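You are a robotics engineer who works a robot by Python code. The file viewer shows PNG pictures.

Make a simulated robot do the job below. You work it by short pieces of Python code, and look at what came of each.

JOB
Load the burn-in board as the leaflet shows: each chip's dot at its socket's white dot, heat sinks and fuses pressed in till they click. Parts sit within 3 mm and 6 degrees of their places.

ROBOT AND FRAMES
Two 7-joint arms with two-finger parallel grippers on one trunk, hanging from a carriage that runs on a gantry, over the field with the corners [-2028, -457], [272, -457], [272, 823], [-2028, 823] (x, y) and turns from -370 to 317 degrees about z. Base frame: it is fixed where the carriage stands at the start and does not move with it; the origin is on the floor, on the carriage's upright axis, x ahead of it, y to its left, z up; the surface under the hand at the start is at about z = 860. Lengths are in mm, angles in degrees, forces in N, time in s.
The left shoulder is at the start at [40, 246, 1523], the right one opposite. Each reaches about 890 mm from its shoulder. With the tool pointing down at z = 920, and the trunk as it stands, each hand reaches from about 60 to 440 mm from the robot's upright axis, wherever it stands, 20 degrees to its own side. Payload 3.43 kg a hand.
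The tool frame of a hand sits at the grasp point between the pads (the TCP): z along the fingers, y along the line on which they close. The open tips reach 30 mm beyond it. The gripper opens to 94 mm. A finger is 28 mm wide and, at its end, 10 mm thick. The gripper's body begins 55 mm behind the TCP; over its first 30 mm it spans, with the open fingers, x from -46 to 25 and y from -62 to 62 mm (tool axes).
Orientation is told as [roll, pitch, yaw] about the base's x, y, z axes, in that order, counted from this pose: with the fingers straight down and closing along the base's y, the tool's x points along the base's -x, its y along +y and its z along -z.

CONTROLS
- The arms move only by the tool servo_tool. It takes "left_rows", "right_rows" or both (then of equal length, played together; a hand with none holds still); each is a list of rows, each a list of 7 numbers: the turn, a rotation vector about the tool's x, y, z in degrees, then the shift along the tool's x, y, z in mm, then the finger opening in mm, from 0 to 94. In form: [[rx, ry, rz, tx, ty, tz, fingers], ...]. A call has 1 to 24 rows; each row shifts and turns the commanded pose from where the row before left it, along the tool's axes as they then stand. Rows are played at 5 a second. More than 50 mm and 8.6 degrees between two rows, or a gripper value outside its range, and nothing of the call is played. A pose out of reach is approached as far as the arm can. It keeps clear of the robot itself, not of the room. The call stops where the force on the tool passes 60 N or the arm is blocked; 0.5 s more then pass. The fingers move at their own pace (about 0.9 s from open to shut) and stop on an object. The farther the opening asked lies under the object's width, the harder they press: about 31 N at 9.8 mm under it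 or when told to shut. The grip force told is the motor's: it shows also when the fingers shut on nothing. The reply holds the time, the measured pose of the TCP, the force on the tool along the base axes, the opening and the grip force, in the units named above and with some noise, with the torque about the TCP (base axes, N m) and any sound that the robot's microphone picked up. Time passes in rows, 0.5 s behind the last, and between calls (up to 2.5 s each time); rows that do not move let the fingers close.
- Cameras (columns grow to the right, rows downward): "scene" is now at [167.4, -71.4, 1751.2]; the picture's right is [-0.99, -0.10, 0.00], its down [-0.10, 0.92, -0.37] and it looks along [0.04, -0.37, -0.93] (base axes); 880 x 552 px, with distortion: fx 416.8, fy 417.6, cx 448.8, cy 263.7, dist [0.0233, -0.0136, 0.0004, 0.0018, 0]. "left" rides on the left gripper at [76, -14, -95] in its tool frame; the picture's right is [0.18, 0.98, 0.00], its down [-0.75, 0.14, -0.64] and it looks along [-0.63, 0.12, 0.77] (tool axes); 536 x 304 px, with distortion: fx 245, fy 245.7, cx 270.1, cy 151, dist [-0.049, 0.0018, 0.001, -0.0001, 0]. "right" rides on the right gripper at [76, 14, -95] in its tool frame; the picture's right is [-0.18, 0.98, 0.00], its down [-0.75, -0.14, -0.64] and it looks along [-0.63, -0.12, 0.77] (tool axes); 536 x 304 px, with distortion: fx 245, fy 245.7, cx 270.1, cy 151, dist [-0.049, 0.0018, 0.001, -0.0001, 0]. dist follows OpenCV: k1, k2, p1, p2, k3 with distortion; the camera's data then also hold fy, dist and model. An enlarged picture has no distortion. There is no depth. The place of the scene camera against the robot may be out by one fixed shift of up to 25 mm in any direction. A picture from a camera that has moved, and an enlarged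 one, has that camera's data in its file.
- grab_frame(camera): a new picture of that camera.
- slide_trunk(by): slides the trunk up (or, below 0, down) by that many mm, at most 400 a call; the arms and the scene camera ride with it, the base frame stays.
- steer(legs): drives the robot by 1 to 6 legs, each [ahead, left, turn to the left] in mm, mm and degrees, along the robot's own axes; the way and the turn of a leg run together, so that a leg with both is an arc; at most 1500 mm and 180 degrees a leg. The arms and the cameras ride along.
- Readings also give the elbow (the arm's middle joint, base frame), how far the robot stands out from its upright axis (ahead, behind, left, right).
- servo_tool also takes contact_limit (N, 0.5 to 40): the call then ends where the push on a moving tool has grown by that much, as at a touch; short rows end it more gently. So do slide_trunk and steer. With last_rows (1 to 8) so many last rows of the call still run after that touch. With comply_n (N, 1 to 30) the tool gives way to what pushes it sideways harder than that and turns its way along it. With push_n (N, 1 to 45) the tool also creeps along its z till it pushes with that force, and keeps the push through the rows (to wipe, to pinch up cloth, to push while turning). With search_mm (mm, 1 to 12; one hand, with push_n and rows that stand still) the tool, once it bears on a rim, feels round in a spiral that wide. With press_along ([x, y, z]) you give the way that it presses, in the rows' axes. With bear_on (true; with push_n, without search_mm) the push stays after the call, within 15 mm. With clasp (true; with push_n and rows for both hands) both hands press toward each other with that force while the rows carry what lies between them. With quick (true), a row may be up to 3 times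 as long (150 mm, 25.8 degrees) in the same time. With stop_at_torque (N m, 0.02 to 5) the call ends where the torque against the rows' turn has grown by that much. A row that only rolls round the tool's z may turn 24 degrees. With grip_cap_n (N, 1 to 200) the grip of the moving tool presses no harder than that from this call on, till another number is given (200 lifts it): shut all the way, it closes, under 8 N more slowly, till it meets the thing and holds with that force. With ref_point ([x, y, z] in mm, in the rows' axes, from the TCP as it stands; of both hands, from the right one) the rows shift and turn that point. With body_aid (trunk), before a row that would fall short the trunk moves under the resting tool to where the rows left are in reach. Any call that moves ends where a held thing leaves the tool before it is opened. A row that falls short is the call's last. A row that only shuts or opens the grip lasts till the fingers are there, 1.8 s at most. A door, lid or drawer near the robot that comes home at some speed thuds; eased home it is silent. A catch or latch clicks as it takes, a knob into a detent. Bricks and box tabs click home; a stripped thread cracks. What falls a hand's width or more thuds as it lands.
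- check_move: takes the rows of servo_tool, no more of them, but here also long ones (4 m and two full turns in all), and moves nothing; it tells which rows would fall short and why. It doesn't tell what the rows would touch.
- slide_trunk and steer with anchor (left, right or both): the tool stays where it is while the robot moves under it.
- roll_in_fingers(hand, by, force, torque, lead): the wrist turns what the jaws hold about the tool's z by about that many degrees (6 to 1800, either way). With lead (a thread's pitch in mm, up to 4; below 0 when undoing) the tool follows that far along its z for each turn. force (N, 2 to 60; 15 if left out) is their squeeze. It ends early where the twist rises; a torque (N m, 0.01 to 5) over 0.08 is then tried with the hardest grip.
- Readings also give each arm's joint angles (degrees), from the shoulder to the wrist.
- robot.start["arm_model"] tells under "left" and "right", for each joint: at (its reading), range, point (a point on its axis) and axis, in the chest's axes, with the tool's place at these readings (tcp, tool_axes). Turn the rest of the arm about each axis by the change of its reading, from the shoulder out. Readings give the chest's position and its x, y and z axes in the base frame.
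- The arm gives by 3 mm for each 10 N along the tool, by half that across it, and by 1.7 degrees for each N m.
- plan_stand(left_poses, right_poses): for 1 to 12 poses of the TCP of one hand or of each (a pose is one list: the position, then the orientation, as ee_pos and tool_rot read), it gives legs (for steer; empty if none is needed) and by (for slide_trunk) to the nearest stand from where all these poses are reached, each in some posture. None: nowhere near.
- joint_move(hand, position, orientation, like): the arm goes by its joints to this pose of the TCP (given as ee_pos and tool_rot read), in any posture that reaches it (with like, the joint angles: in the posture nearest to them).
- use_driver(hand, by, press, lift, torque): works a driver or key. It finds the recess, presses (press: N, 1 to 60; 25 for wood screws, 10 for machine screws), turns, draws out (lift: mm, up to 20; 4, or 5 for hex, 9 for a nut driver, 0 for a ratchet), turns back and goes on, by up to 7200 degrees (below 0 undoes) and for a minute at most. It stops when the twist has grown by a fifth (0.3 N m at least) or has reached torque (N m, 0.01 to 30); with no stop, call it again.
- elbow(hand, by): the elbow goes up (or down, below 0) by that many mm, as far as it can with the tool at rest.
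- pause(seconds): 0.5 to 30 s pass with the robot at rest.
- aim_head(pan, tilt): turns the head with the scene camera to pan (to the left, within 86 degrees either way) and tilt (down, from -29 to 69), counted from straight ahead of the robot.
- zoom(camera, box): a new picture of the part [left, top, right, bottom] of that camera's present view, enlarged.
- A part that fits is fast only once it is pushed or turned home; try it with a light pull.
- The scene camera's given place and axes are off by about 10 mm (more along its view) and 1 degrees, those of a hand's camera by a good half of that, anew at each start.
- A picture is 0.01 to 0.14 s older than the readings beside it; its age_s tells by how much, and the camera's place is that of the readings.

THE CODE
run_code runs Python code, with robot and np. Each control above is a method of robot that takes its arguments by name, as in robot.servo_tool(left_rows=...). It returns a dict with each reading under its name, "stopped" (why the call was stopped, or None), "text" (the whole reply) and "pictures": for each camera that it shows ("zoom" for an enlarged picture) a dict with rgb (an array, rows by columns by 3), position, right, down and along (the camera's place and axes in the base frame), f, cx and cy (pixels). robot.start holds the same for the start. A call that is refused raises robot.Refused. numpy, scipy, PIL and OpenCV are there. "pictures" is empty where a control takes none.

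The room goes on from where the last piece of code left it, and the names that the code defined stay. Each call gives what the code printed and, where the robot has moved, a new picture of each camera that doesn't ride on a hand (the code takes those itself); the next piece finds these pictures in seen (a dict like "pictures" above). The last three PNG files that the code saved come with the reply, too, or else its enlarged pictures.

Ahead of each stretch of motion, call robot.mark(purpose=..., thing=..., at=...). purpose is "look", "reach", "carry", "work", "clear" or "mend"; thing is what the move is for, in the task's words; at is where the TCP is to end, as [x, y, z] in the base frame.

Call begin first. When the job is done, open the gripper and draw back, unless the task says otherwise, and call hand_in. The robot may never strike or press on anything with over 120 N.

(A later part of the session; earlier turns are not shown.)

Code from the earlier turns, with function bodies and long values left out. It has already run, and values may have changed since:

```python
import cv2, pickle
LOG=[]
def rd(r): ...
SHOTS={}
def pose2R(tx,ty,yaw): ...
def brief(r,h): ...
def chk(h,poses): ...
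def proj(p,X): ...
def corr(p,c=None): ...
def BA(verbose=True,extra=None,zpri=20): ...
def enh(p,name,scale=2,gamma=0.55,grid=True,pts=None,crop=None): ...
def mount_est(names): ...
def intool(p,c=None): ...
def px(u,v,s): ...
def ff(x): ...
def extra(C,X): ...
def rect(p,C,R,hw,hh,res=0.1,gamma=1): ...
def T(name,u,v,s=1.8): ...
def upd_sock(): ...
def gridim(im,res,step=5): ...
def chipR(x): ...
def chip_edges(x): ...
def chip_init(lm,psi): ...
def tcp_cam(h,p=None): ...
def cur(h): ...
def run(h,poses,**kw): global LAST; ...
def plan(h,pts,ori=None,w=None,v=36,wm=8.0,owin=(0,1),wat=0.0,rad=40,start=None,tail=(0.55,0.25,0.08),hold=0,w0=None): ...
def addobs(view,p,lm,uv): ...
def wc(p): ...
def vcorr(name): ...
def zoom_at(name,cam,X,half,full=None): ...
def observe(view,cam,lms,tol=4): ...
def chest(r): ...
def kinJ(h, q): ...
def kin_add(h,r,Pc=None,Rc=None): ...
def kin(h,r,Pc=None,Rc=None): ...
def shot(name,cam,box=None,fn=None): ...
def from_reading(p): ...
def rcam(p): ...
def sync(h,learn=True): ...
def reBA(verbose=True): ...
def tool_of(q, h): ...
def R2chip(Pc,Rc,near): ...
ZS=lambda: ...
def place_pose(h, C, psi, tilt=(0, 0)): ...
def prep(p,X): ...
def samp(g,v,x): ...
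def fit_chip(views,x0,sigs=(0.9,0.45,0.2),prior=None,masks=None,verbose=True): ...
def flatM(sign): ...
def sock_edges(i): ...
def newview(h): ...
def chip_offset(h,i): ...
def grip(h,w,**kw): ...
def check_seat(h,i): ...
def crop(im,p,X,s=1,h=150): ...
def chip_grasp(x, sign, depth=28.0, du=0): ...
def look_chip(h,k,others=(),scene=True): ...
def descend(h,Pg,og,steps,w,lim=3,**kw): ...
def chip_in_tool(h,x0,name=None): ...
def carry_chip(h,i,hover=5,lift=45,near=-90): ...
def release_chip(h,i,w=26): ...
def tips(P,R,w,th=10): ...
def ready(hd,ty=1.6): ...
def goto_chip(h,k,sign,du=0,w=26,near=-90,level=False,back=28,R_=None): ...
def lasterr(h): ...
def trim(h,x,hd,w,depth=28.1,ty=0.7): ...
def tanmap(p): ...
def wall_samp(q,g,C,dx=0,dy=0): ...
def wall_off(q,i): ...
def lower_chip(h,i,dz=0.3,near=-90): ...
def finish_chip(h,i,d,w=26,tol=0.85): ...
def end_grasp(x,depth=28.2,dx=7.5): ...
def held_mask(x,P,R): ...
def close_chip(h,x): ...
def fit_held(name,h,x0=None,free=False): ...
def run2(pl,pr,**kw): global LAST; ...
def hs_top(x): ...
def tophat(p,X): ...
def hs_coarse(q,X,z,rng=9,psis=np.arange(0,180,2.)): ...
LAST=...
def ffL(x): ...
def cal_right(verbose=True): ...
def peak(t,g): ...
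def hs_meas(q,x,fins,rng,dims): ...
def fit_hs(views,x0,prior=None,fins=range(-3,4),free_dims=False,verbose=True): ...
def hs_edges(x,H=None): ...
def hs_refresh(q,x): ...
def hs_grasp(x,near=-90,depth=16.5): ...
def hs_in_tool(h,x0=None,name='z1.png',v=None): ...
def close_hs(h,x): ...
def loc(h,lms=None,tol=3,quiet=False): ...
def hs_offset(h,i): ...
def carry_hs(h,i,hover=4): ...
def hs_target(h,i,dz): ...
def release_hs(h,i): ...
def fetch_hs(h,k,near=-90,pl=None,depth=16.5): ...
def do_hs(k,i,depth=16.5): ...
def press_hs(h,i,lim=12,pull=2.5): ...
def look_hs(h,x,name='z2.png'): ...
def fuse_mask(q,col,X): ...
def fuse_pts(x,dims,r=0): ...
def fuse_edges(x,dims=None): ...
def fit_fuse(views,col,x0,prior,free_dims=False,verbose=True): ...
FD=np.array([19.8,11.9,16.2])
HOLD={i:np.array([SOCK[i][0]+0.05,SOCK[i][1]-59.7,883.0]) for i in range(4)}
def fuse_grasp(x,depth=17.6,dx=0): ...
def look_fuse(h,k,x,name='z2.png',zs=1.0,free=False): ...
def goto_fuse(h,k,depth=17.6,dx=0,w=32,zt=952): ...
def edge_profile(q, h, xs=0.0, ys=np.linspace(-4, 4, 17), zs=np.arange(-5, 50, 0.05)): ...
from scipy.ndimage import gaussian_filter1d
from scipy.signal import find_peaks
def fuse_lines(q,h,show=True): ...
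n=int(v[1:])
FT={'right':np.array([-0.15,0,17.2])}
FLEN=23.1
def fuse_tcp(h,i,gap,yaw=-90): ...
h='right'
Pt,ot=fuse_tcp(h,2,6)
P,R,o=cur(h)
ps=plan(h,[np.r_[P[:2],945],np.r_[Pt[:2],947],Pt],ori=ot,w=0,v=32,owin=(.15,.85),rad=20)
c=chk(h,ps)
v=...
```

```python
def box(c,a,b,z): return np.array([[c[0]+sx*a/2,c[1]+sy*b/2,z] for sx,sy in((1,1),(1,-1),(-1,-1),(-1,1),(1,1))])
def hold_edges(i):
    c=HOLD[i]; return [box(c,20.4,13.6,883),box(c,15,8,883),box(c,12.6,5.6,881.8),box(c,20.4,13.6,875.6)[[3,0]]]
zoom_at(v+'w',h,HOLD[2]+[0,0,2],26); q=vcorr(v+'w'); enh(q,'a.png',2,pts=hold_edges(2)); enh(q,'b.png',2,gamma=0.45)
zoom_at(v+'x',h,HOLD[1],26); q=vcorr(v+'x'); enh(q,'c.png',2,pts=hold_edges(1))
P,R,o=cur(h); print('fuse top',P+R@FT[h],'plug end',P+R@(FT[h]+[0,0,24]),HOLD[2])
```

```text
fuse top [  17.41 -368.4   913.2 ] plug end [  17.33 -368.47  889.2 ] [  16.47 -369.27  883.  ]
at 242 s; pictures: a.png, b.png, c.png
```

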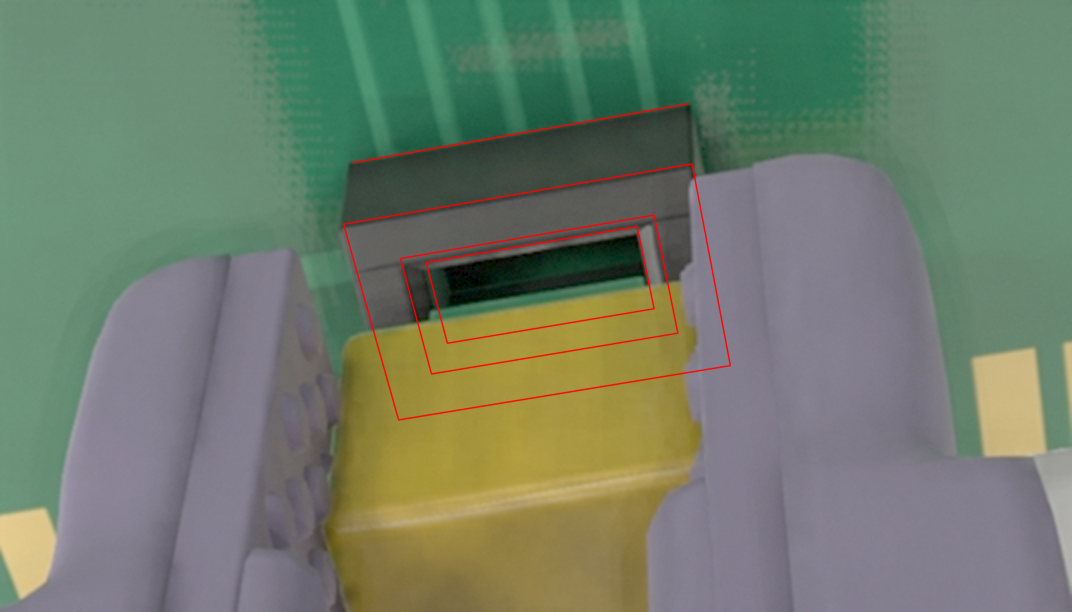

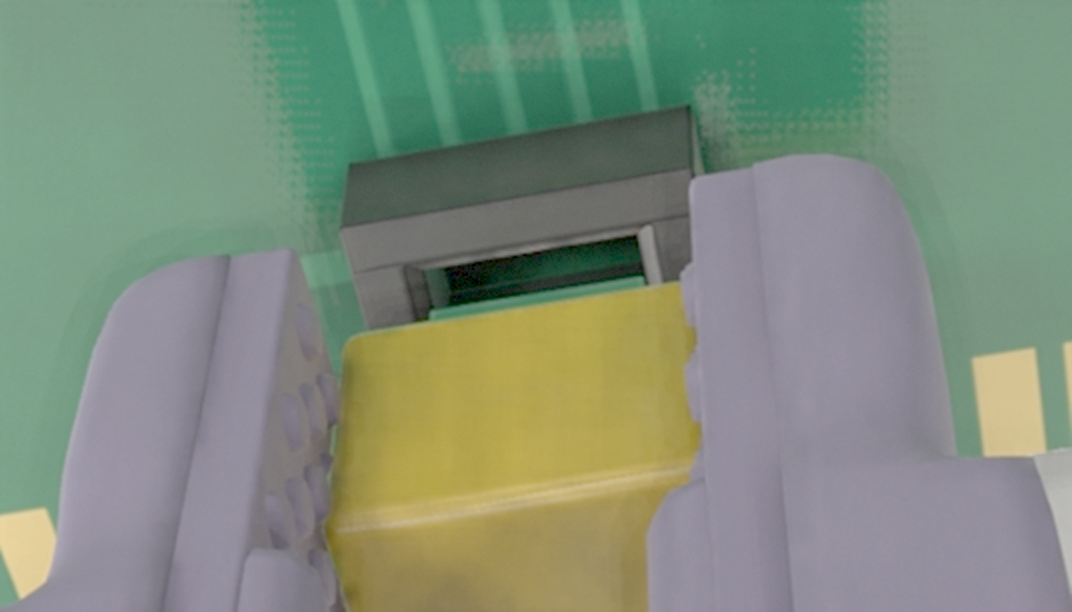

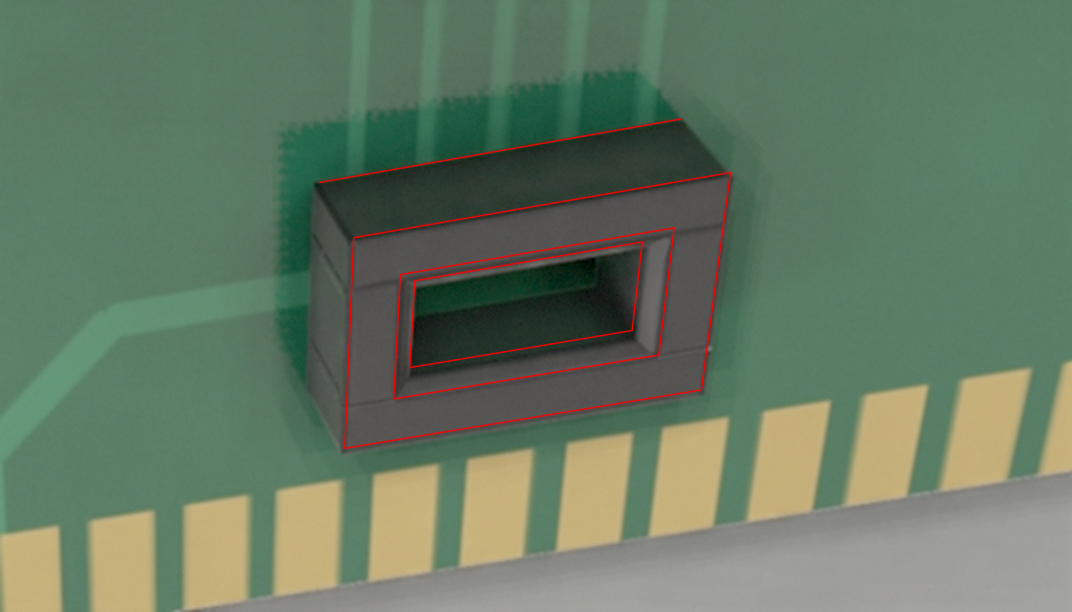

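```python
q=vcorr(v+'w'); Pq,Rq=tool_of(q,h)
def on_toolx(q,h,uv,xs):
    Pq,Rq=tool_of(q,h); d=q['along']+q['right']*(uv[0]-q['cx'])/q['f']+q['down']*(uv[1]-q['cy'])/q['f']; C=(q['position']-Pq)@Rq; d=d@Rq
    return C+d*(xs-C[0])/d[0]
a=on_toolx(q,h,(430/2-.25,312/2-.25),2.35); b=on_toolx(q,h,(644/2-.25,277/2-.25),2.35); print(a,b,(a+b)/2)
FT[h][1]=np.clip((a[1]+b[1])/2,-.5,.5)
FLEN=24.5
Pt,ot=fuse_tcp(h,2,2.0); P,R,o=cur(h); print(Pt,P)
ps=[(P+(Pt-P)*np.array([a_,a_,b_]),ot,0.) for a_,b_ in((.8,.5),(1,.9),(1,1))]
r=run(h,ps,contact_limit=3); v=loc(h)
zoom_at(v+'w',h,HOLD[2]+[0,0,2],26); q=vcorr(v+'w'); enh(q,'a.png',2,pts=hold_edges(2))
P,R,o=cur(h); print('plug end',P+R@(FT[h]+[0,0,FLEN])-HOLD[2])
```

```text
[ 2.35 -6.46 41.89] [ 2.35  5.89 41.78] [ 2.35 -0.29 41.84]
[  16.76 -369.12  926.7 ] [  17.47 -368.2   930.4 ]
t=242.8 right pos=[17.2, -369.6, 927.0] rot=[0.3, -0.2, -90.1] F=[0.3, 0.5, -0.3] M=[0.0, 0.0, -0.02] w=19.0 g=31.1 q=[7, 0, -33, 77, -33, -82, 63] stop=None {"right joints allow a turn about the tool's z of": [150.0, -350.0], 'stops so far': 1}
   true [  17.38 -369.59  926.49] [ -0.2   -0.27 -90.09] err [ 0.62 -0.47 -0.21] [-0.2  -0.27 -0.09]
R134 ['D2', 'D3'] res 0.5 shift [ 0.55  0.26 -0.02] -> [  17.93 -369.33  926.47]
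plug end [ 1.39 -0.35  1.77]
at 243 s; pictures: scene, a.png
```

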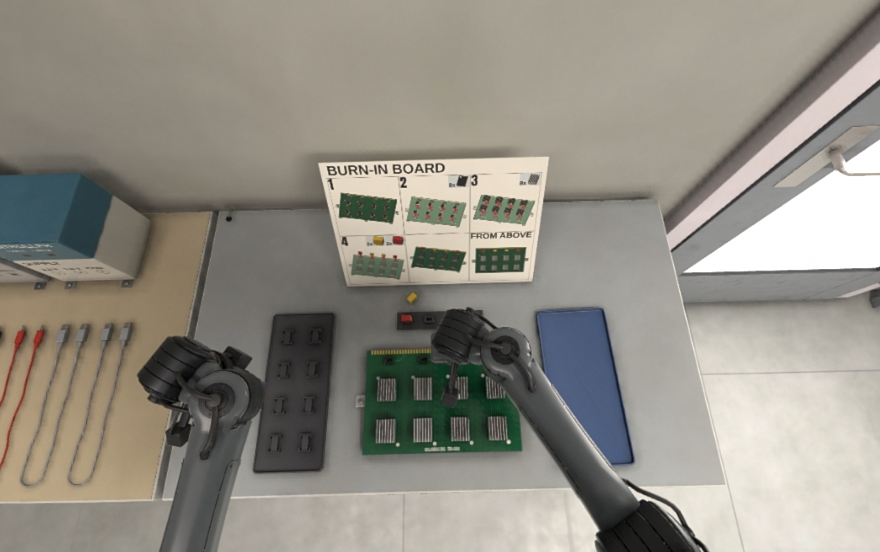

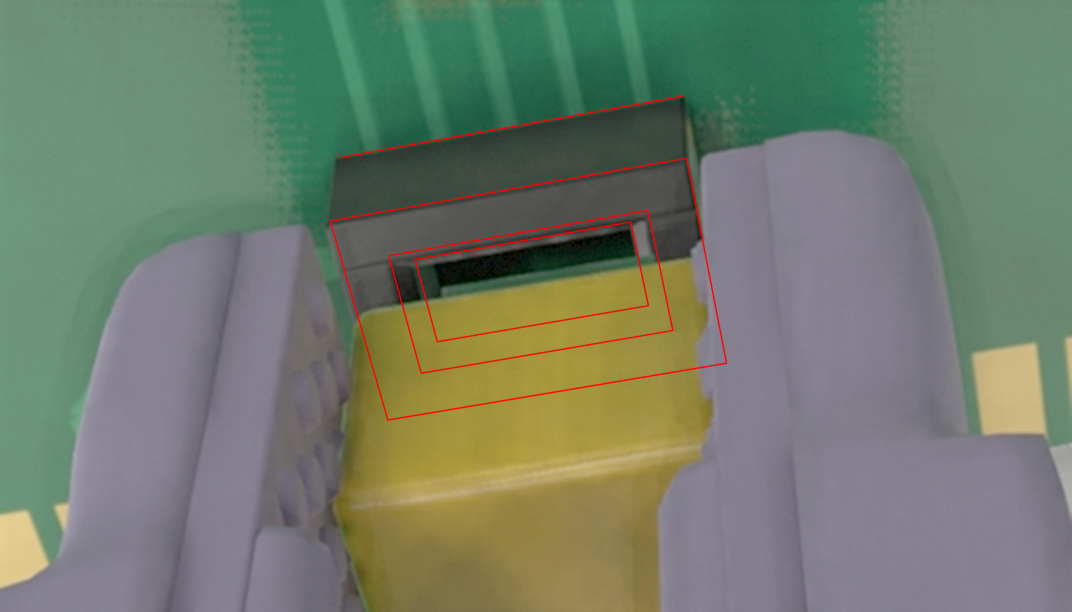

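```python
def plug_off(h,i):
    P,R,o=cur(h); return P+R@(FT[h]+[0,0,FLEN])-HOLD[i]
P,R,o=cur(h); e=plug_off(h,2)
robot.mark(purpose='work',thing='yellow fuse',at=[float(a) for a in fuse_tcp(h,2,-7)[0]])
ps=[(P+np.array([-e[0],-e[1],-dz]),o*[0,0,0]+ot,0.) for dz in(0.4,1.2,2.6,4.2,5.6)]
r=run(h,ps,contact_limit=3); v=loc(h)
zoom_at(v+'w',h,HOLD[2]+[0,0,2],26); q=vcorr(v+'w'); enh(q,'a.png',2,pts=hold_edges(2))
print('plug end',plug_off(h,2))
```

```text
t=244.4 right pos=[17.2, -370.1, 923.3] rot=[0.0, 0.3, -90.1] F=[0.7, -1.9, -0.8] M=[-0.09, 0.0, 0.01] w=19.0 g=31.2 q=[8, 0, -33, 76, -32, -82, 63] stop=stopped in row 5 (right hand): the force on the tool changed by as much as was asked; the commanded pose now lies on the row's line, as far along as the tool got {"right joints allow a turn about the tool's z of": [150.0, -350.0], 'stops so far': 1, 'stopped in row 5 (right hand)': "the force on the tool changed by as much as was asked; the commanded pose now lies on the row's line, as far along as the tool got"}
   true [  16.82 -370.57  922.51] [  0.2    0.1  -90.13] err [ 0.28 -1.59  1.63] [ 0.2   0.1  -0.13]
R135 ['D2', 'D3'] res 0.3 shift [-0.03  0.07  0.27] -> [  16.8  -370.5   922.77]
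plug end [-0.04 -1.24 -1.93]
at 244 s; pictures: scene, a.png
```

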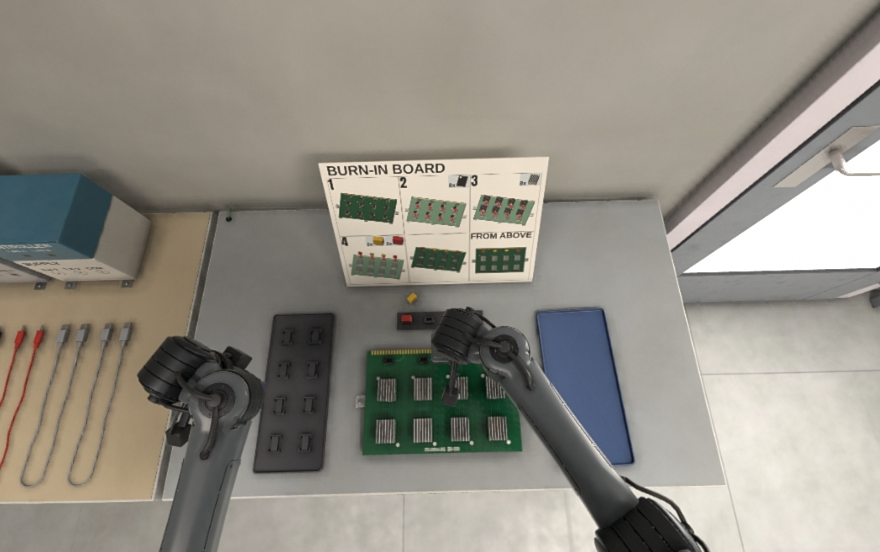

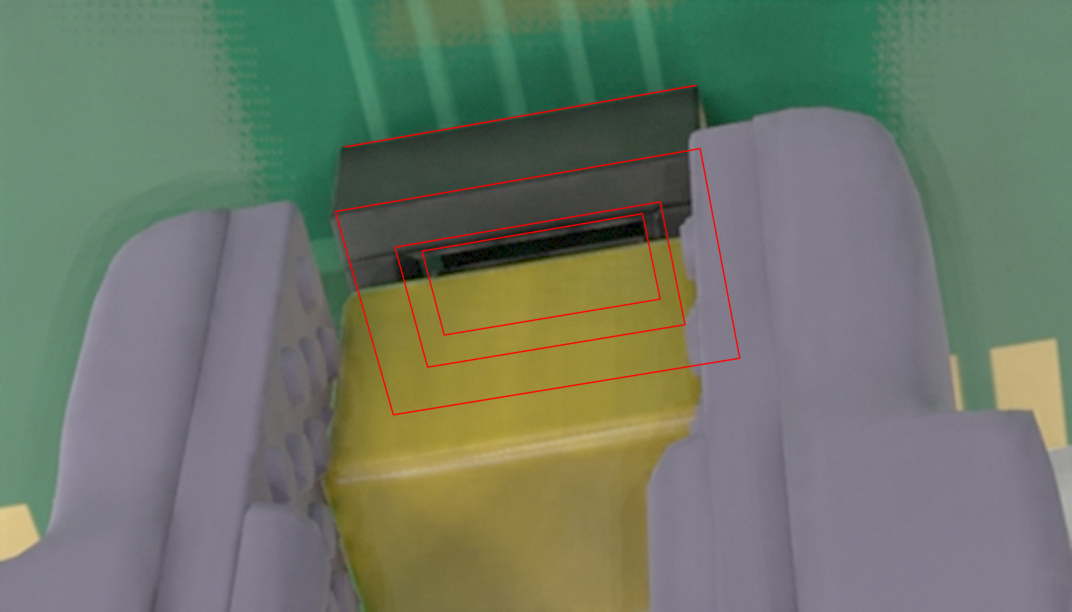

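```python
q=vcorr(v+'w'); fuse_lines(q,h)
zoom_at(v+'y',h,HOLD[2]+[0,2,0],14); q=vcorr(v+'y'); enh(q,'a.png',2,gamma=0.35)
p=zoom_at('scz','scene',HOLD[2]+[0,0,10],40); enh(wc(p),'b.png',1,gamma=0.6)
print(LAST['text'])
```

```text
cam [ 82.33  18.19 -98.62]
 sat [(np.float64(10.05), 63.1), (np.float64(24.55), -12.7), (np.float64(25.85), 11.3), (np.float64(44.05), -12.4), (np.float64(44.95), -48.0), (np.float64(45.55), 17.8), (np.float64(46.9), -25.3)]
 lum [(np.float64(10.55), 1.64), (np.float64(24.55), 2.21), (np.float64(25.3), 0.71), (np.float64(25.85), -1.61), (np.float64(26.8), -1.36), (np.float64(44.45), -3.87), (np.float64(45.45), -0.97), (np.float64(47.1), 1.38), (np.float64(47.75), -0.83), (np.float64(48.5), 0.79)]
time: 244.4
left_ee_pos: [391.7, -319.4, 1010.0]
left_tool_rot: [0.0, -0.1, -120.2]
left_ft_force: [0.0, -0.4, 0.7]
left_moment: [-0.05, -0.02, -0.03]
left_width: 33.2
left_finger_force: 0.1
left_joint angles: [-12.7, 10.6, -1.6, 107.9, 64.8, -101.0, -89.0]
left_elbow: [350.6, 4.0, 1189.3]
right_ee_pos: [17.2, -370.1, 923.3]
right_tool_rot: [0.0, 0.3, -90.1]
right_ft_force: [0.7, -1.9, -0.8]
right_moment: [-0.09, 0.0, 0.01]
right_width: 19.0
right_finger_force: 31.2
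right_joint angles: [7.9, 0.3, -33.0, 76.1, -32.4, -81.5, 63.3]
right_elbow: [-190.1, -98.5, 1191.2]
right joints allow a turn about the tool's z of: [150.0, -350.0]
trunk travel left (down, up): [-677.0, 104.0]
robot x, y, heading: [44.0, 11.3, -91.5]
stands out: [433.0, 94.0, 410.0, 314.0]
chest position: [44.7, 9.3, 1524.4]
chest axes: [[-0.0293, -0.9996, 0.0003], [0.9996, -0.0293, 0.0], [0.0, 0.0003, 1.0]]
head pan, tilt: [-0.1, 68.8]
stops so far: 1
stopped in row 5 (right hand): the force on the tool changed by as much as was asked; the commanded pose now lies on the row's line, as far along as the tool got
at 244 s; pictures: a.png, b.png
```

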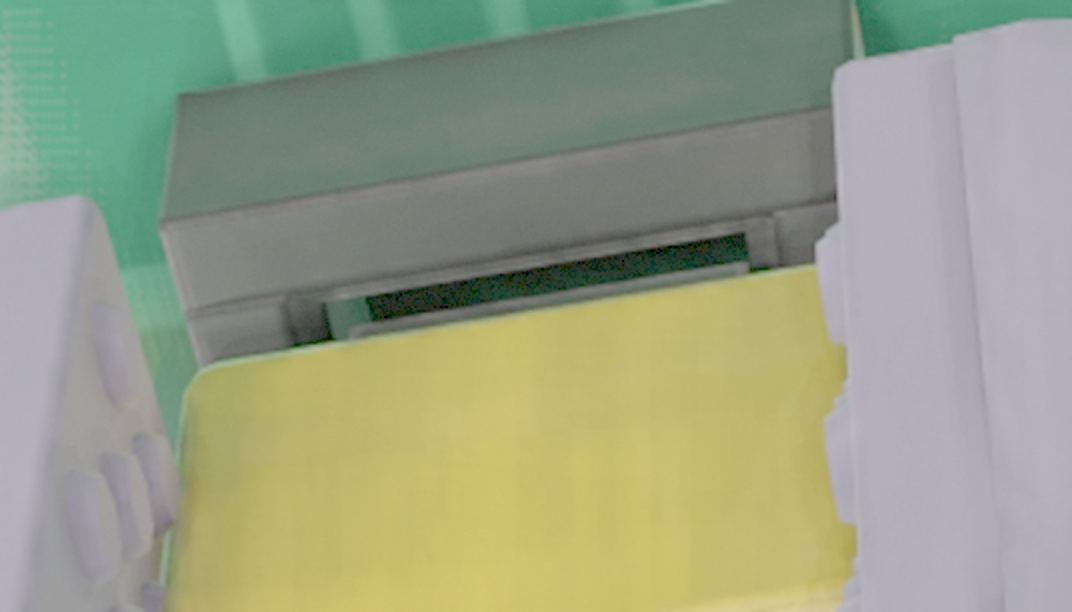

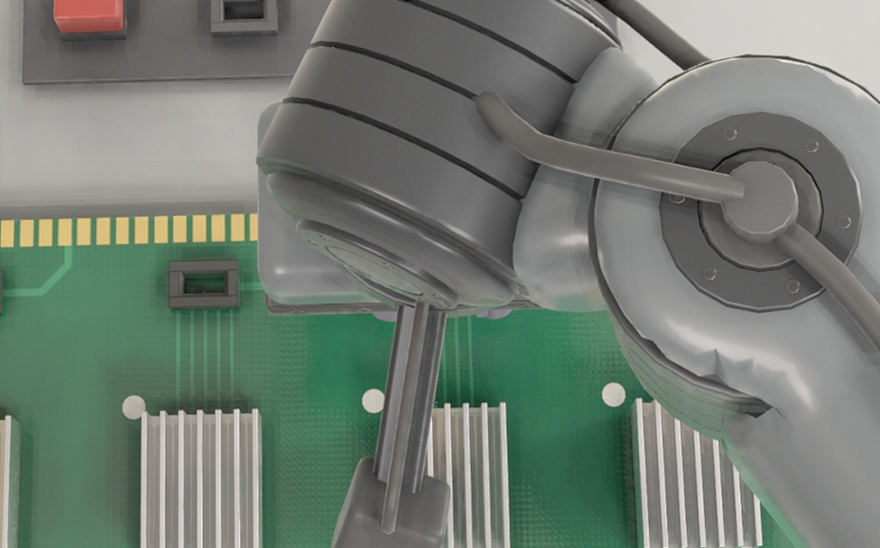

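```python
print(LOG[-1].keys())
for l in LOG[-40:]:
    hh=l['hand']
    print(hh, l.get('time'), l.get(hh+'_ft_force'), l.get(hh+'_moment'), np.round(l['true'][0],1), bool(l['stopped']))
r=robot.pause(seconds=0.6); LAST=r; print({k:r[k] for k in r if k.startswith('right') and ('force' in k or 'moment' in k or 'pos' in k)})
```

```text
dict_keys(['stopped', 'time', 'left_ee_pos', 'left_tool_rot', 'left_ft_force', 'left_moment', 'left_width', 'left_finger_force', 'left_joint angles', 'left_elbow', 'right_ee_pos', 'right_tool_rot', 'right_ft_force', 'right_moment', 'right_width', 'right_finger_force', 'right_joint angles', 'right_elbow', "right joints allow a turn about the tool's z of", 'trunk travel left (down, up)', 'robot x, y, heading', 'stands out', 'chest position', 'chest axes', 'head pan, tilt', 'stops so far', 'stopped in row 5 (right hand)', 'hand', 'true', 'tgt'])
right 171.3 [0.7, 0.0, 0.1] [0.02, -0.01, -0.03] [  88.1 -309.1  917.5] False
right 174.9 [0.2, 0.0, 0.0] [-0.03, 0.01, 0.0] [-391.7 -217.1  923.9] False
right 176.6 [0.3, -0.6, 1.0] [0.03, -0.03, 0.01] [-397.1 -224.9  899.6] False
right 177.6 [-0.4, 0.1, 0.9] [-0.02, -0.06, -0.01] [-396.7 -224.3  899.5] False
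right 181.7 [0.2, -0.6, -0.3] [0.01, 0.02, 0.0] [ 161.9 -236.   931.8] False
right 184.2 [0.7, 0.4, 0.9] [-0.01, -0.01, 0.0] [ 160.2 -235.3  918.5] True
right 185.2 [0.9, 1.3, -0.3] [-0.03, -0.04, -0.06] [ 160.2 -235.3  918.6] True
right 185.8 [-0.3, 0.3, -0.1] [0.0, -0.03, -0.02] [ 159.1 -234.9  918.3] False
right 189.4 [0.0, 0.3, 0.5] [0.01, 0.01, -0.01] [-337.1 -369.8  925.9] False
right 191.1 [0.6, -0.3, -0.1] [0.0, -0.03, 0.03] [-338.5 -373.9  901.6] False
right 192.3 [0.4, -0.1, 1.5] [-0.03, 0.07, -0.02] [-338.8 -374.3  902.1] False
right 195.9 [0.8, -0.2, 0.2] [-0.02, -0.01, -0.01] [  88.6 -233.8  932.5] False
right 198.4 [-2.1, -0.9, 0.4] [-0.1, -0.01, -0.02] [  88.4 -234.8  920.2] True
right 199.4 [0.4, 0.3, 0.7] [-0.09, -0.03, -0.03] [  88.3 -235.4  920.2] True
right 200.3 [-0.7, -1.2, -0.8] [0.0, 0.02, 0.03] [  88.2 -234.4  920.4] False
right 203.9 [0.3, 0.2, -1.0] [0.0, -0.02, -0.03] [-422.9 -413.5  924.5] False
right 205.7 [0.2, 0.7, -0.2] [0.0, -0.03, -0.03] [-425.1 -410.8  898.7] False
right 206.7 [0.6, 0.0, 0.6] [0.0, -0.01, 0.01] [-425.3 -409.6  898.4] False
right 210.4 [0.3, 0.0, -0.4] [0.02, -0.01, 0.02] [  16.4 -238.6  927.8] False
right 211.9 [0.0, 0.2, 0.6] [0.04, 0.02, -0.02] [  17.2 -236.5  923.8] True
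right 212.8 [0.2, -0.3, -0.8] [0.01, 0.01, -0.02] [  15.  -229.   927.2] False
right 215.1 [0.1, -2.4, 0.1] [0.01, 0.0, -0.01] [  16.6 -229.5  917.5] True
right 216.0 [-0.9, -1.0, 2.1] [-0.02, 0.0, -0.02] [  16.7 -229.   918. ] True
right 217.1 [0.1, -0.3, -0.4] [-0.02, -0.01, 0.0] [  16.  -227.7  925.3] False
right 219.4 [-2.1, -0.1, 0.7] [-0.01, 0.01, -0.01] [  16.2 -229.1  916.9] True
right 220.4 [0.1, 0.2, -1.0] [0.0, 0.02, -0.01] [  16.6 -229.9  917.4] True
right 221.1 [-1.1, -0.2, 0.7] [0.02, 0.01, 0.01] [  15.6 -229.7  917.1] False
right 224.4 [-0.1, 0.6, -0.3] [-0.01, -0.02, 0.0] [-244.5 -566.3  924.9] False
right 226.0 [0.0, -0.1, -0.1] [0.01, 0.0, 0.0] [-243.3 -568.   899.8] False
right 227.3 [-0.5, 0.4, 0.1] [-0.01, -0.06, -0.01] [-246.6 -567.2  898.2] False
right 230.6 [0.4, -0.6, 0.3] [0.0, 0.0, 0.05] [ -56.8 -231.7  929.3] False
right 233.0 [-2.8, 0.5, 1.0] [-0.05, 0.0, 0.0] [ -55.8 -234.3  917.2] True
right 234.1 [-0.6, -1.2, -0.2] [-0.04, -0.02, -0.01] [ -55.6 -234.1  917.5] True
right 234.6 [0.6, -0.5, -0.2] [0.0, 0.01, 0.01] [ -55.4 -234.3  917.5] False
right 237.1 [0.0, -0.7, -0.1] [0.0, -0.01, -0.01] [-110.4 -438.4  920. ] False
right 238.5 [-0.8, 0.3, 0.3] [-0.03, -0.01, 0.0] [-106.  -441.5  899.3] False
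right 239.4 [0.6, 0.1, 0.7] [0.03, 0.02, 0.01] [-108.4 -442.3  899.8] False
right 241.9 [1.3, -0.3, -0.5] [0.02, -0.01, 0.01] [  17.5 -368.6  930.5] False
right 242.8 [0.3, 0.5, -0.3] [0.0, 0.0, -0.02] [  17.4 -369.6  926.5] False
right 244.4 [0.7, -1.9, -0.8] [-0.09, 0.0, 0.01] [  16.8 -370.6  922.5] True
{'right_ee_pos': [17.2, -370.1, 923.3], 'right_ft_force': [-0.2, -2.4, -0.9], 'right_mean force': [0.19, -2.47, -0.69], 'right_moment': [-0.12, -0.02, -0.02], 'right_finger_force': 31.4}
at 245 s; pictures: scene
```

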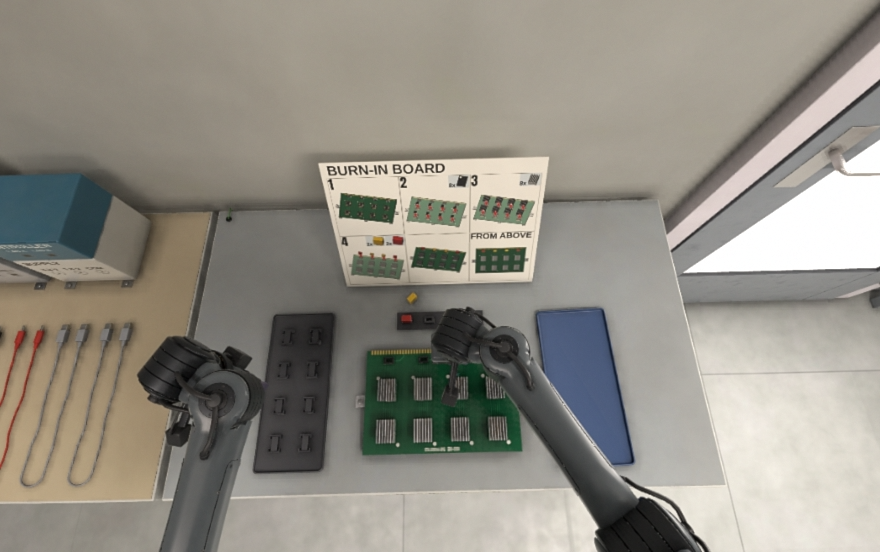

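```python
P,R,o=cur(h)
ps=[(P+np.array([0,dy,-dz]),ot,0.) for dy,dz in((-.4,.5),(-.5,1.5),(-.5,2.5),(-.5,3.5),(-.5,3.5),(-.5,3.5))]
r=run(h,ps,contact_limit=5); v=loc(h)
zoom_at(v+'y',h,HOLD[2]+[0,2,3],20); q=vcorr(v+'y'); enh(q,'a.png',2,gamma=0.4); fuse_lines(q,h)
print('plug end',plug_off(h,2))
```

```text
t=246.3 right pos=[18.2, -370.4, 922.0] rot=[-0.1, 0.0, -89.5] F=[0.2, -0.9, 0.1] M=[-0.06, -0.01, 0.0] w=19.0 g=30.9 q=[8, 0, -33, 76, -32, -81, 63] stop=stopped in row 4 (right hand): the force on the tool changed by as much as was asked; the commanded pose now lies on the row's line, as far along as the tool got {"right joints allow a turn about the tool's z of": [140.0, -350.0], 'stops so far': 1, 'stopped in row 4 (right hand)': "the force on the tool changed by as much as was asked; the commanded pose now lies on the row's line, as far along as the tool got"}
   true [  16.95 -370.47  921.52] [  0.08   0.12 -89.56] err [0.16 0.53 2.24] [0.08 0.12 0.44]
R136 ['D2', 'D3'] res 0.3 shift [-0.    0.03  0.2 ] -> [  16.95 -370.44  921.72]
cam [ 82.33  18.19 -98.62]
 sat [(np.float64(16.7), 58.9), (np.float64(24.5), -13.8), (np.float64(25.8), 12.0), (np.float64(26.65), 7.7), (np.float64(44.1), -19.4), (np.float64(44.85), -23.3), (np.float64(45.35), 7.3), (np.float64(45.8), -29.9)]
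 lum [(np.float64(17.9), 1.61), (np.float64(24.5), 2.55), (np.float64(25.3), 0.78), (np.float64(25.8), -2.04), (np.float64(26.75), -1.51), (np.float64(44.4), -3.99), (np.float64(45.3), -1.75), (np.float64(45.9), 3.17), (np.float64(46.6), -2.21), (np.float64(47.35), 0.97)]
plug end [ 0.11 -1.27 -2.98]
at 246 s; pictures: scene, a.png
```

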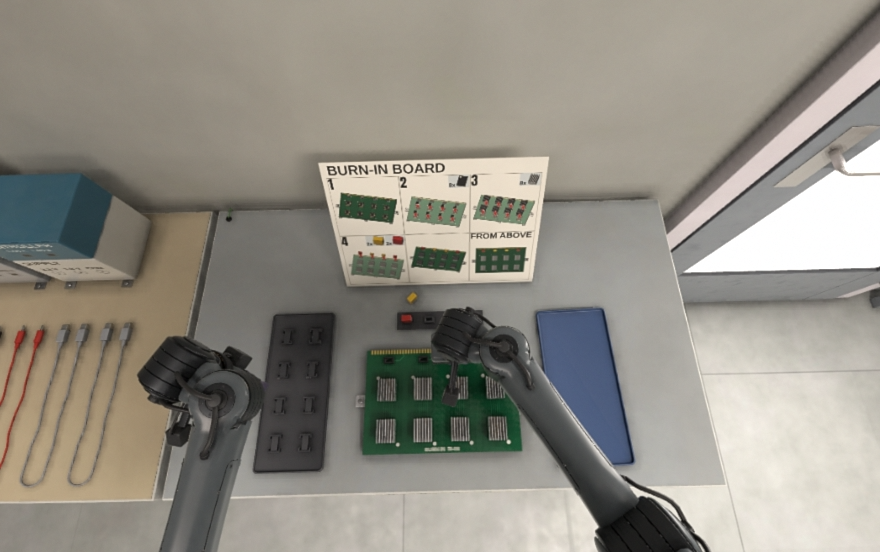

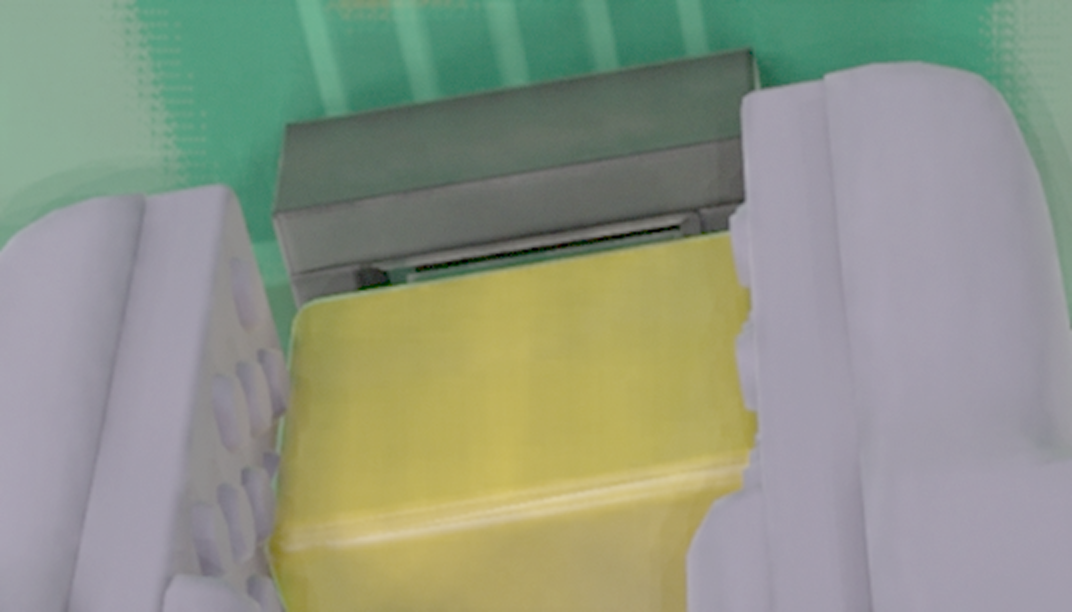

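```python
P,R,o=cur(h)
ps=[(P+np.array([-.35,0,-dz]),ot,0.) for dz in np.arange(1,12.1,1.375)]
r=run(h,ps,contact_limit=14); v=loc(h)
zoom_at(v+'y',h,HOLD[2]+[0,2,5],22); q=vcorr(v+'y'); enh(q,'a.png',2,gamma=0.4); fuse_lines(q,h)
print('plug end',plug_off(h,2), r.get('heard'))
```

```text
t=248.6 right pos=[16.7, -370.9, 917.4] rot=[-0.1, 0.0, -90.3] F=[-1.0, -1.3, -0.7] M=[-0.07, -0.01, -0.04] w=19.0 g=30.8 q=[8, 1, -34, 75, -31, -80, 63] stop=stopped in row 9 (right hand): the force on the tool changed by as much as was asked; the commanded pose now lies on the row's line, as far along as the tool got {"right joints allow a turn about the tool's z of": [140.0, -350.0], 'heard': 'snap', 'stops so far': 1, 'stopped in row 9 (right hand)': "the force on the tool changed by as much as was asked; the commanded pose now lies on the row's line, as far along as the tool got"}
   true [  16.57 -370.32  916.24] [  0.05   0.13 -90.24] err [-0.03  0.12  6.52] [ 0.05  0.13 -0.24]
R137 ['D2', 'D3'] res 0.3 shift [ 0.3  -0.12  0.29] -> [  16.87 -370.44  916.53]
cam [ 82.33  18.19 -98.62]
 sat [(np.float64(9.65), 31.5), (np.float64(24.45), -14.0), (np.float64(25.75), 12.9), (np.float64(26.65), 6.1), (np.float64(44.0), -11.3), (np.float64(44.85), -35.8), (np.float64(46.4), -10.0), (np.float64(47.3), 19.9), (np.float64(48.75), -4.4)]
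 lum [(np.float64(9.4), 2.22), (np.float64(10.55), 1.51), (np.float64(24.45), 2.24), (np.float64(25.2), 0.45), (np.float64(25.75), -1.88), (np.float64(26.7), -1.42), (np.float64(44.4), -3.4), (np.float64(46.4), 0.57), (np.float64(47.05), -0.81)]
plug end [ 0.02 -1.29 -8.17] snap
at 249 s; pictures: scene, a.png
```

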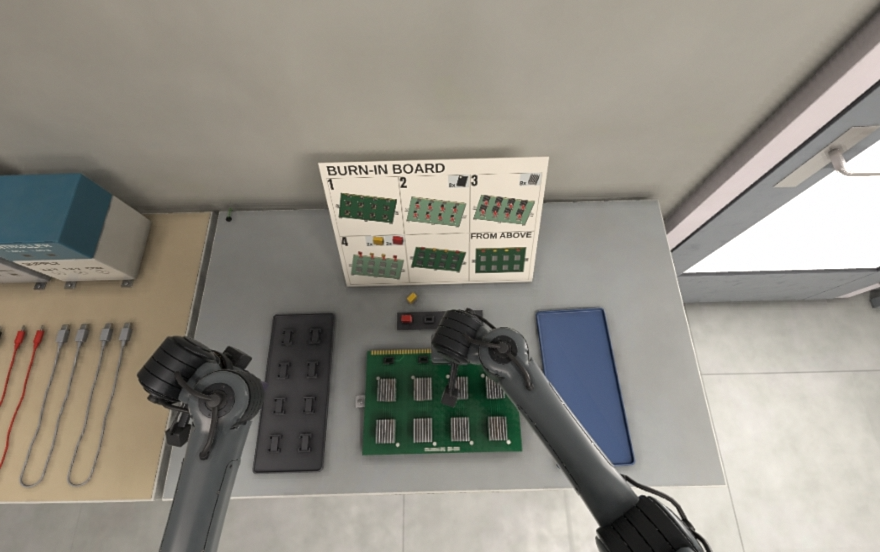

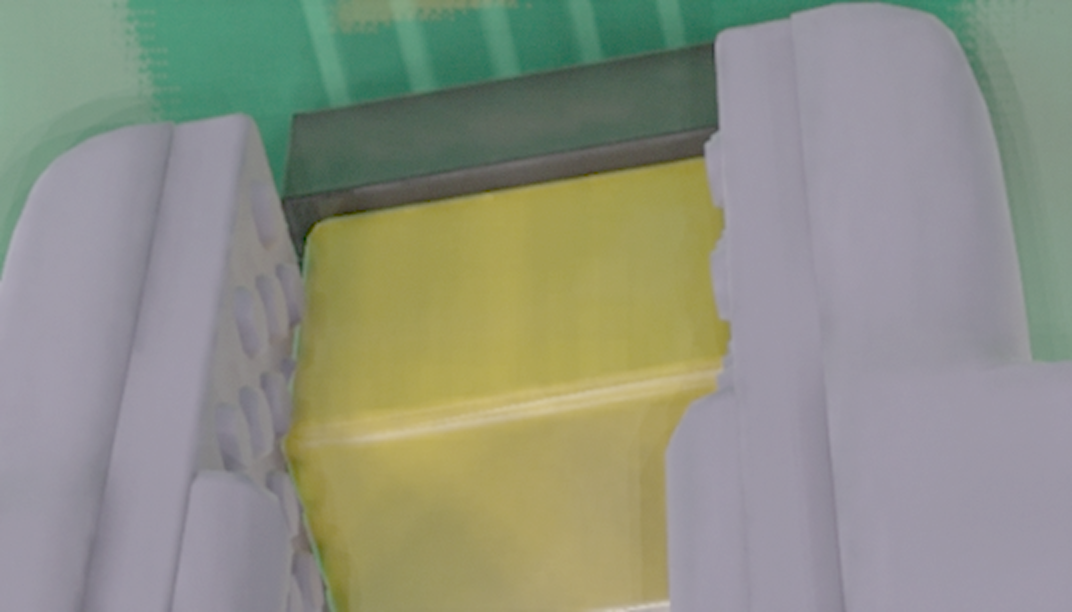

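```python
def pull(h,lim=2.5,n=5):
    P,R,o=cur(h); ps=[(P+np.array([0,0,0.6*(k+1)]),o,0.) for k in range(n)]
    r=run(h,ps,contact_limit=lim); print('rose',cur(h)[0]-P,'heard',r.get('heard')); return r
r=pull(h); v=loc(h)
zoom_at(v+'y',h,HOLD[2]+[0,2,8],26); q=vcorr(v+'y'); enh(q,'a.png',2,gamma=0.4); fuse_lines(q,h)
print('plug end',plug_off(h,2))
```

```text
t=249.8 right pos=[16.5, -370.7, 917.4] rot=[0.2, -0.1, -90.1] F=[0.4, -3.3, -0.4] M=[-0.06, -0.05, 0.03] w=19.0 g=30.9 q=[8, 1, -34, 75, -31, -80, 63] stop=stopped in row 4 (right hand): the force on the tool changed by as much as was asked; the commanded pose now lies on the row's line, as far along as the tool got {"right joints allow a turn about the tool's z of": [140.0, -350.0], 'stops so far': 1, 'stopped in row 4 (right hand)': "the force on the tool changed by as much as was asked; the commanded pose now lies on the row's line, as far along as the tool got"}
   true [  16.72 -370.54  916.59] [ -0.19  -0.09 -90.15] err [-0.15 -0.11 -2.94] [-0.23 -0.22  0.09]
rose [-0.15 -0.11  0.06] heard None
R138 ['D2', 'D3'] res 0.1 shift [0.02 0.27 0.04] -> [  16.74 -370.27  916.62]
cam [ 82.33  18.19 -98.62]
 sat [(np.float64(4.3), 26.5), (np.float64(9.3), -25.0), (np.float64(9.9), 22.8), (np.float64(24.45), -13.2), (np.float64(25.8), 12.1), (np.float64(26.7), 7.9), (np.float64(44.0), -11.4), (np.float64(44.95), -34.9), (np.float64(46.4), -11.4), (np.float64(47.3), 17.5)]
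 lum [(np.float64(4.05), 1.59), (np.float64(5.4), 1.07), (np.float64(9.35), 6.03), (np.float64(9.9), -2.93), (np.float64(24.5), 2.28), (np.float64(25.75), -1.93), (np.float64(26.75), -1.58), (np.float64(44.45), -3.38)]
plug end [ 0.05 -1.28 -8.08]
at 250 s; pictures: scene, a.png
```

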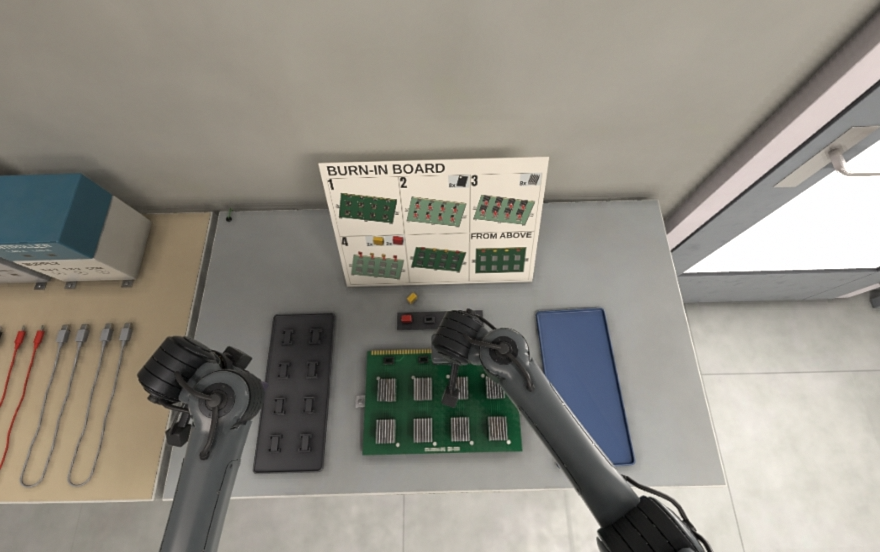

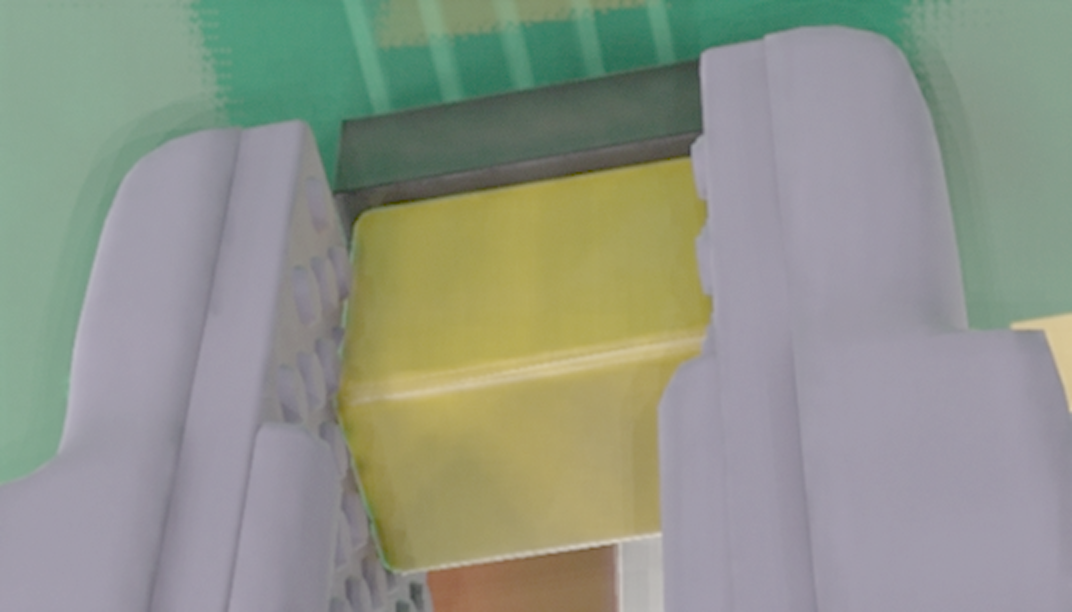

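```python
FD=np.array([19.6,11.8,17.8]) if isinstance(FD,np.ndarray) else [19.6,11.8,17.8]
xr=np.array([5.3,-399.2,885,0,0,-10.5])
Pg,og=fuse_grasp(xr,depth=15.6,dx=8); pre=np.r_[Pg[:2],925]; P,R,o=cur(h); print(Pg,og)
ps=[(P,o,32.),(P,o,32.)]+plan(h,[np.r_[P[0],P[1]-3,939],np.r_[pre[:2],939],pre],ori=og,w=32,w0=32,v=20,owin=(.35,.9),rad=12)
for p_ in ps: print(np.round(p_[0],1),np.round(p_[1],1),p_[2])
c=chk(h,ps)
if 'every row is in reach' in c['text']:
    robot.mark(purpose='reach',thing='red fuse',at=[float(a) for a in Pg]); r=run(h,ps); v=loc(h)
    enh(vcorr(v),'a.png',2)
    zoom_at(v+'u',h,xr[:3]+[4,10,-4],50); q=vcorr(v+'u'); xs=np.r_[HOLD[2][:2],901,0,0,0]
    enh(q,'b.png',2,pts=fuse_edges(xr)+fuse_edges(xs)); enh(q,'c.png',2)
```

```text
[   3.84 -407.07  900.6 ] [   0.     0.  -100.5]
[  16.7 -370.3  916.6] [ -0.2  -0.1 -90.1] 32.0
[  16.7 -370.3  916.6] [ -0.2  -0.1 -90.1] 32.0
[  16.7 -371.5  926.1] [ -0.2  -0.1 -90.1] 32.0
[  13.1 -382.7  938.9] [ -0.2  -0.1 -91.5] 32.0
[   6.3 -400.5  938.4] [ -0.   -0.  -97.8] 32.0
[   3.9 -406.9  931.3] [   0.     0.  -100.5] 32.0
[   3.8 -407.1  926.5] [   0.     0.  -100.5] 32.0
[   3.8 -407.1  925. ] [   0.     0.  -100.5] 32.0
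every row is in reach
t=252.1 right pos=[0.1, -406.2, 925.9] rot=[0.1, 0.3, -100.5] F=[0.3, 0.3, -0.5] M=[0.02, -0.01, 0.02] w=31.7 g=0.0 q=[11, -2, -28, 72, -28, -82, 65] stop=None {"right joints allow a turn about the tool's z of": [120.0, -350.0], 'stops so far': 1}
   true [   1.44 -406.6   926.01] [   0.24   -0.1  -100.46] err [-2.4   0.47  1.01] [ 0.24 -0.1   0.04]
R139 ['D3'] res 0.2 shift [ 0.3   0.42 -0.19] -> [   1.74 -406.18  925.82]
at 252 s; pictures: scene, a.png, b.png, c.png
```

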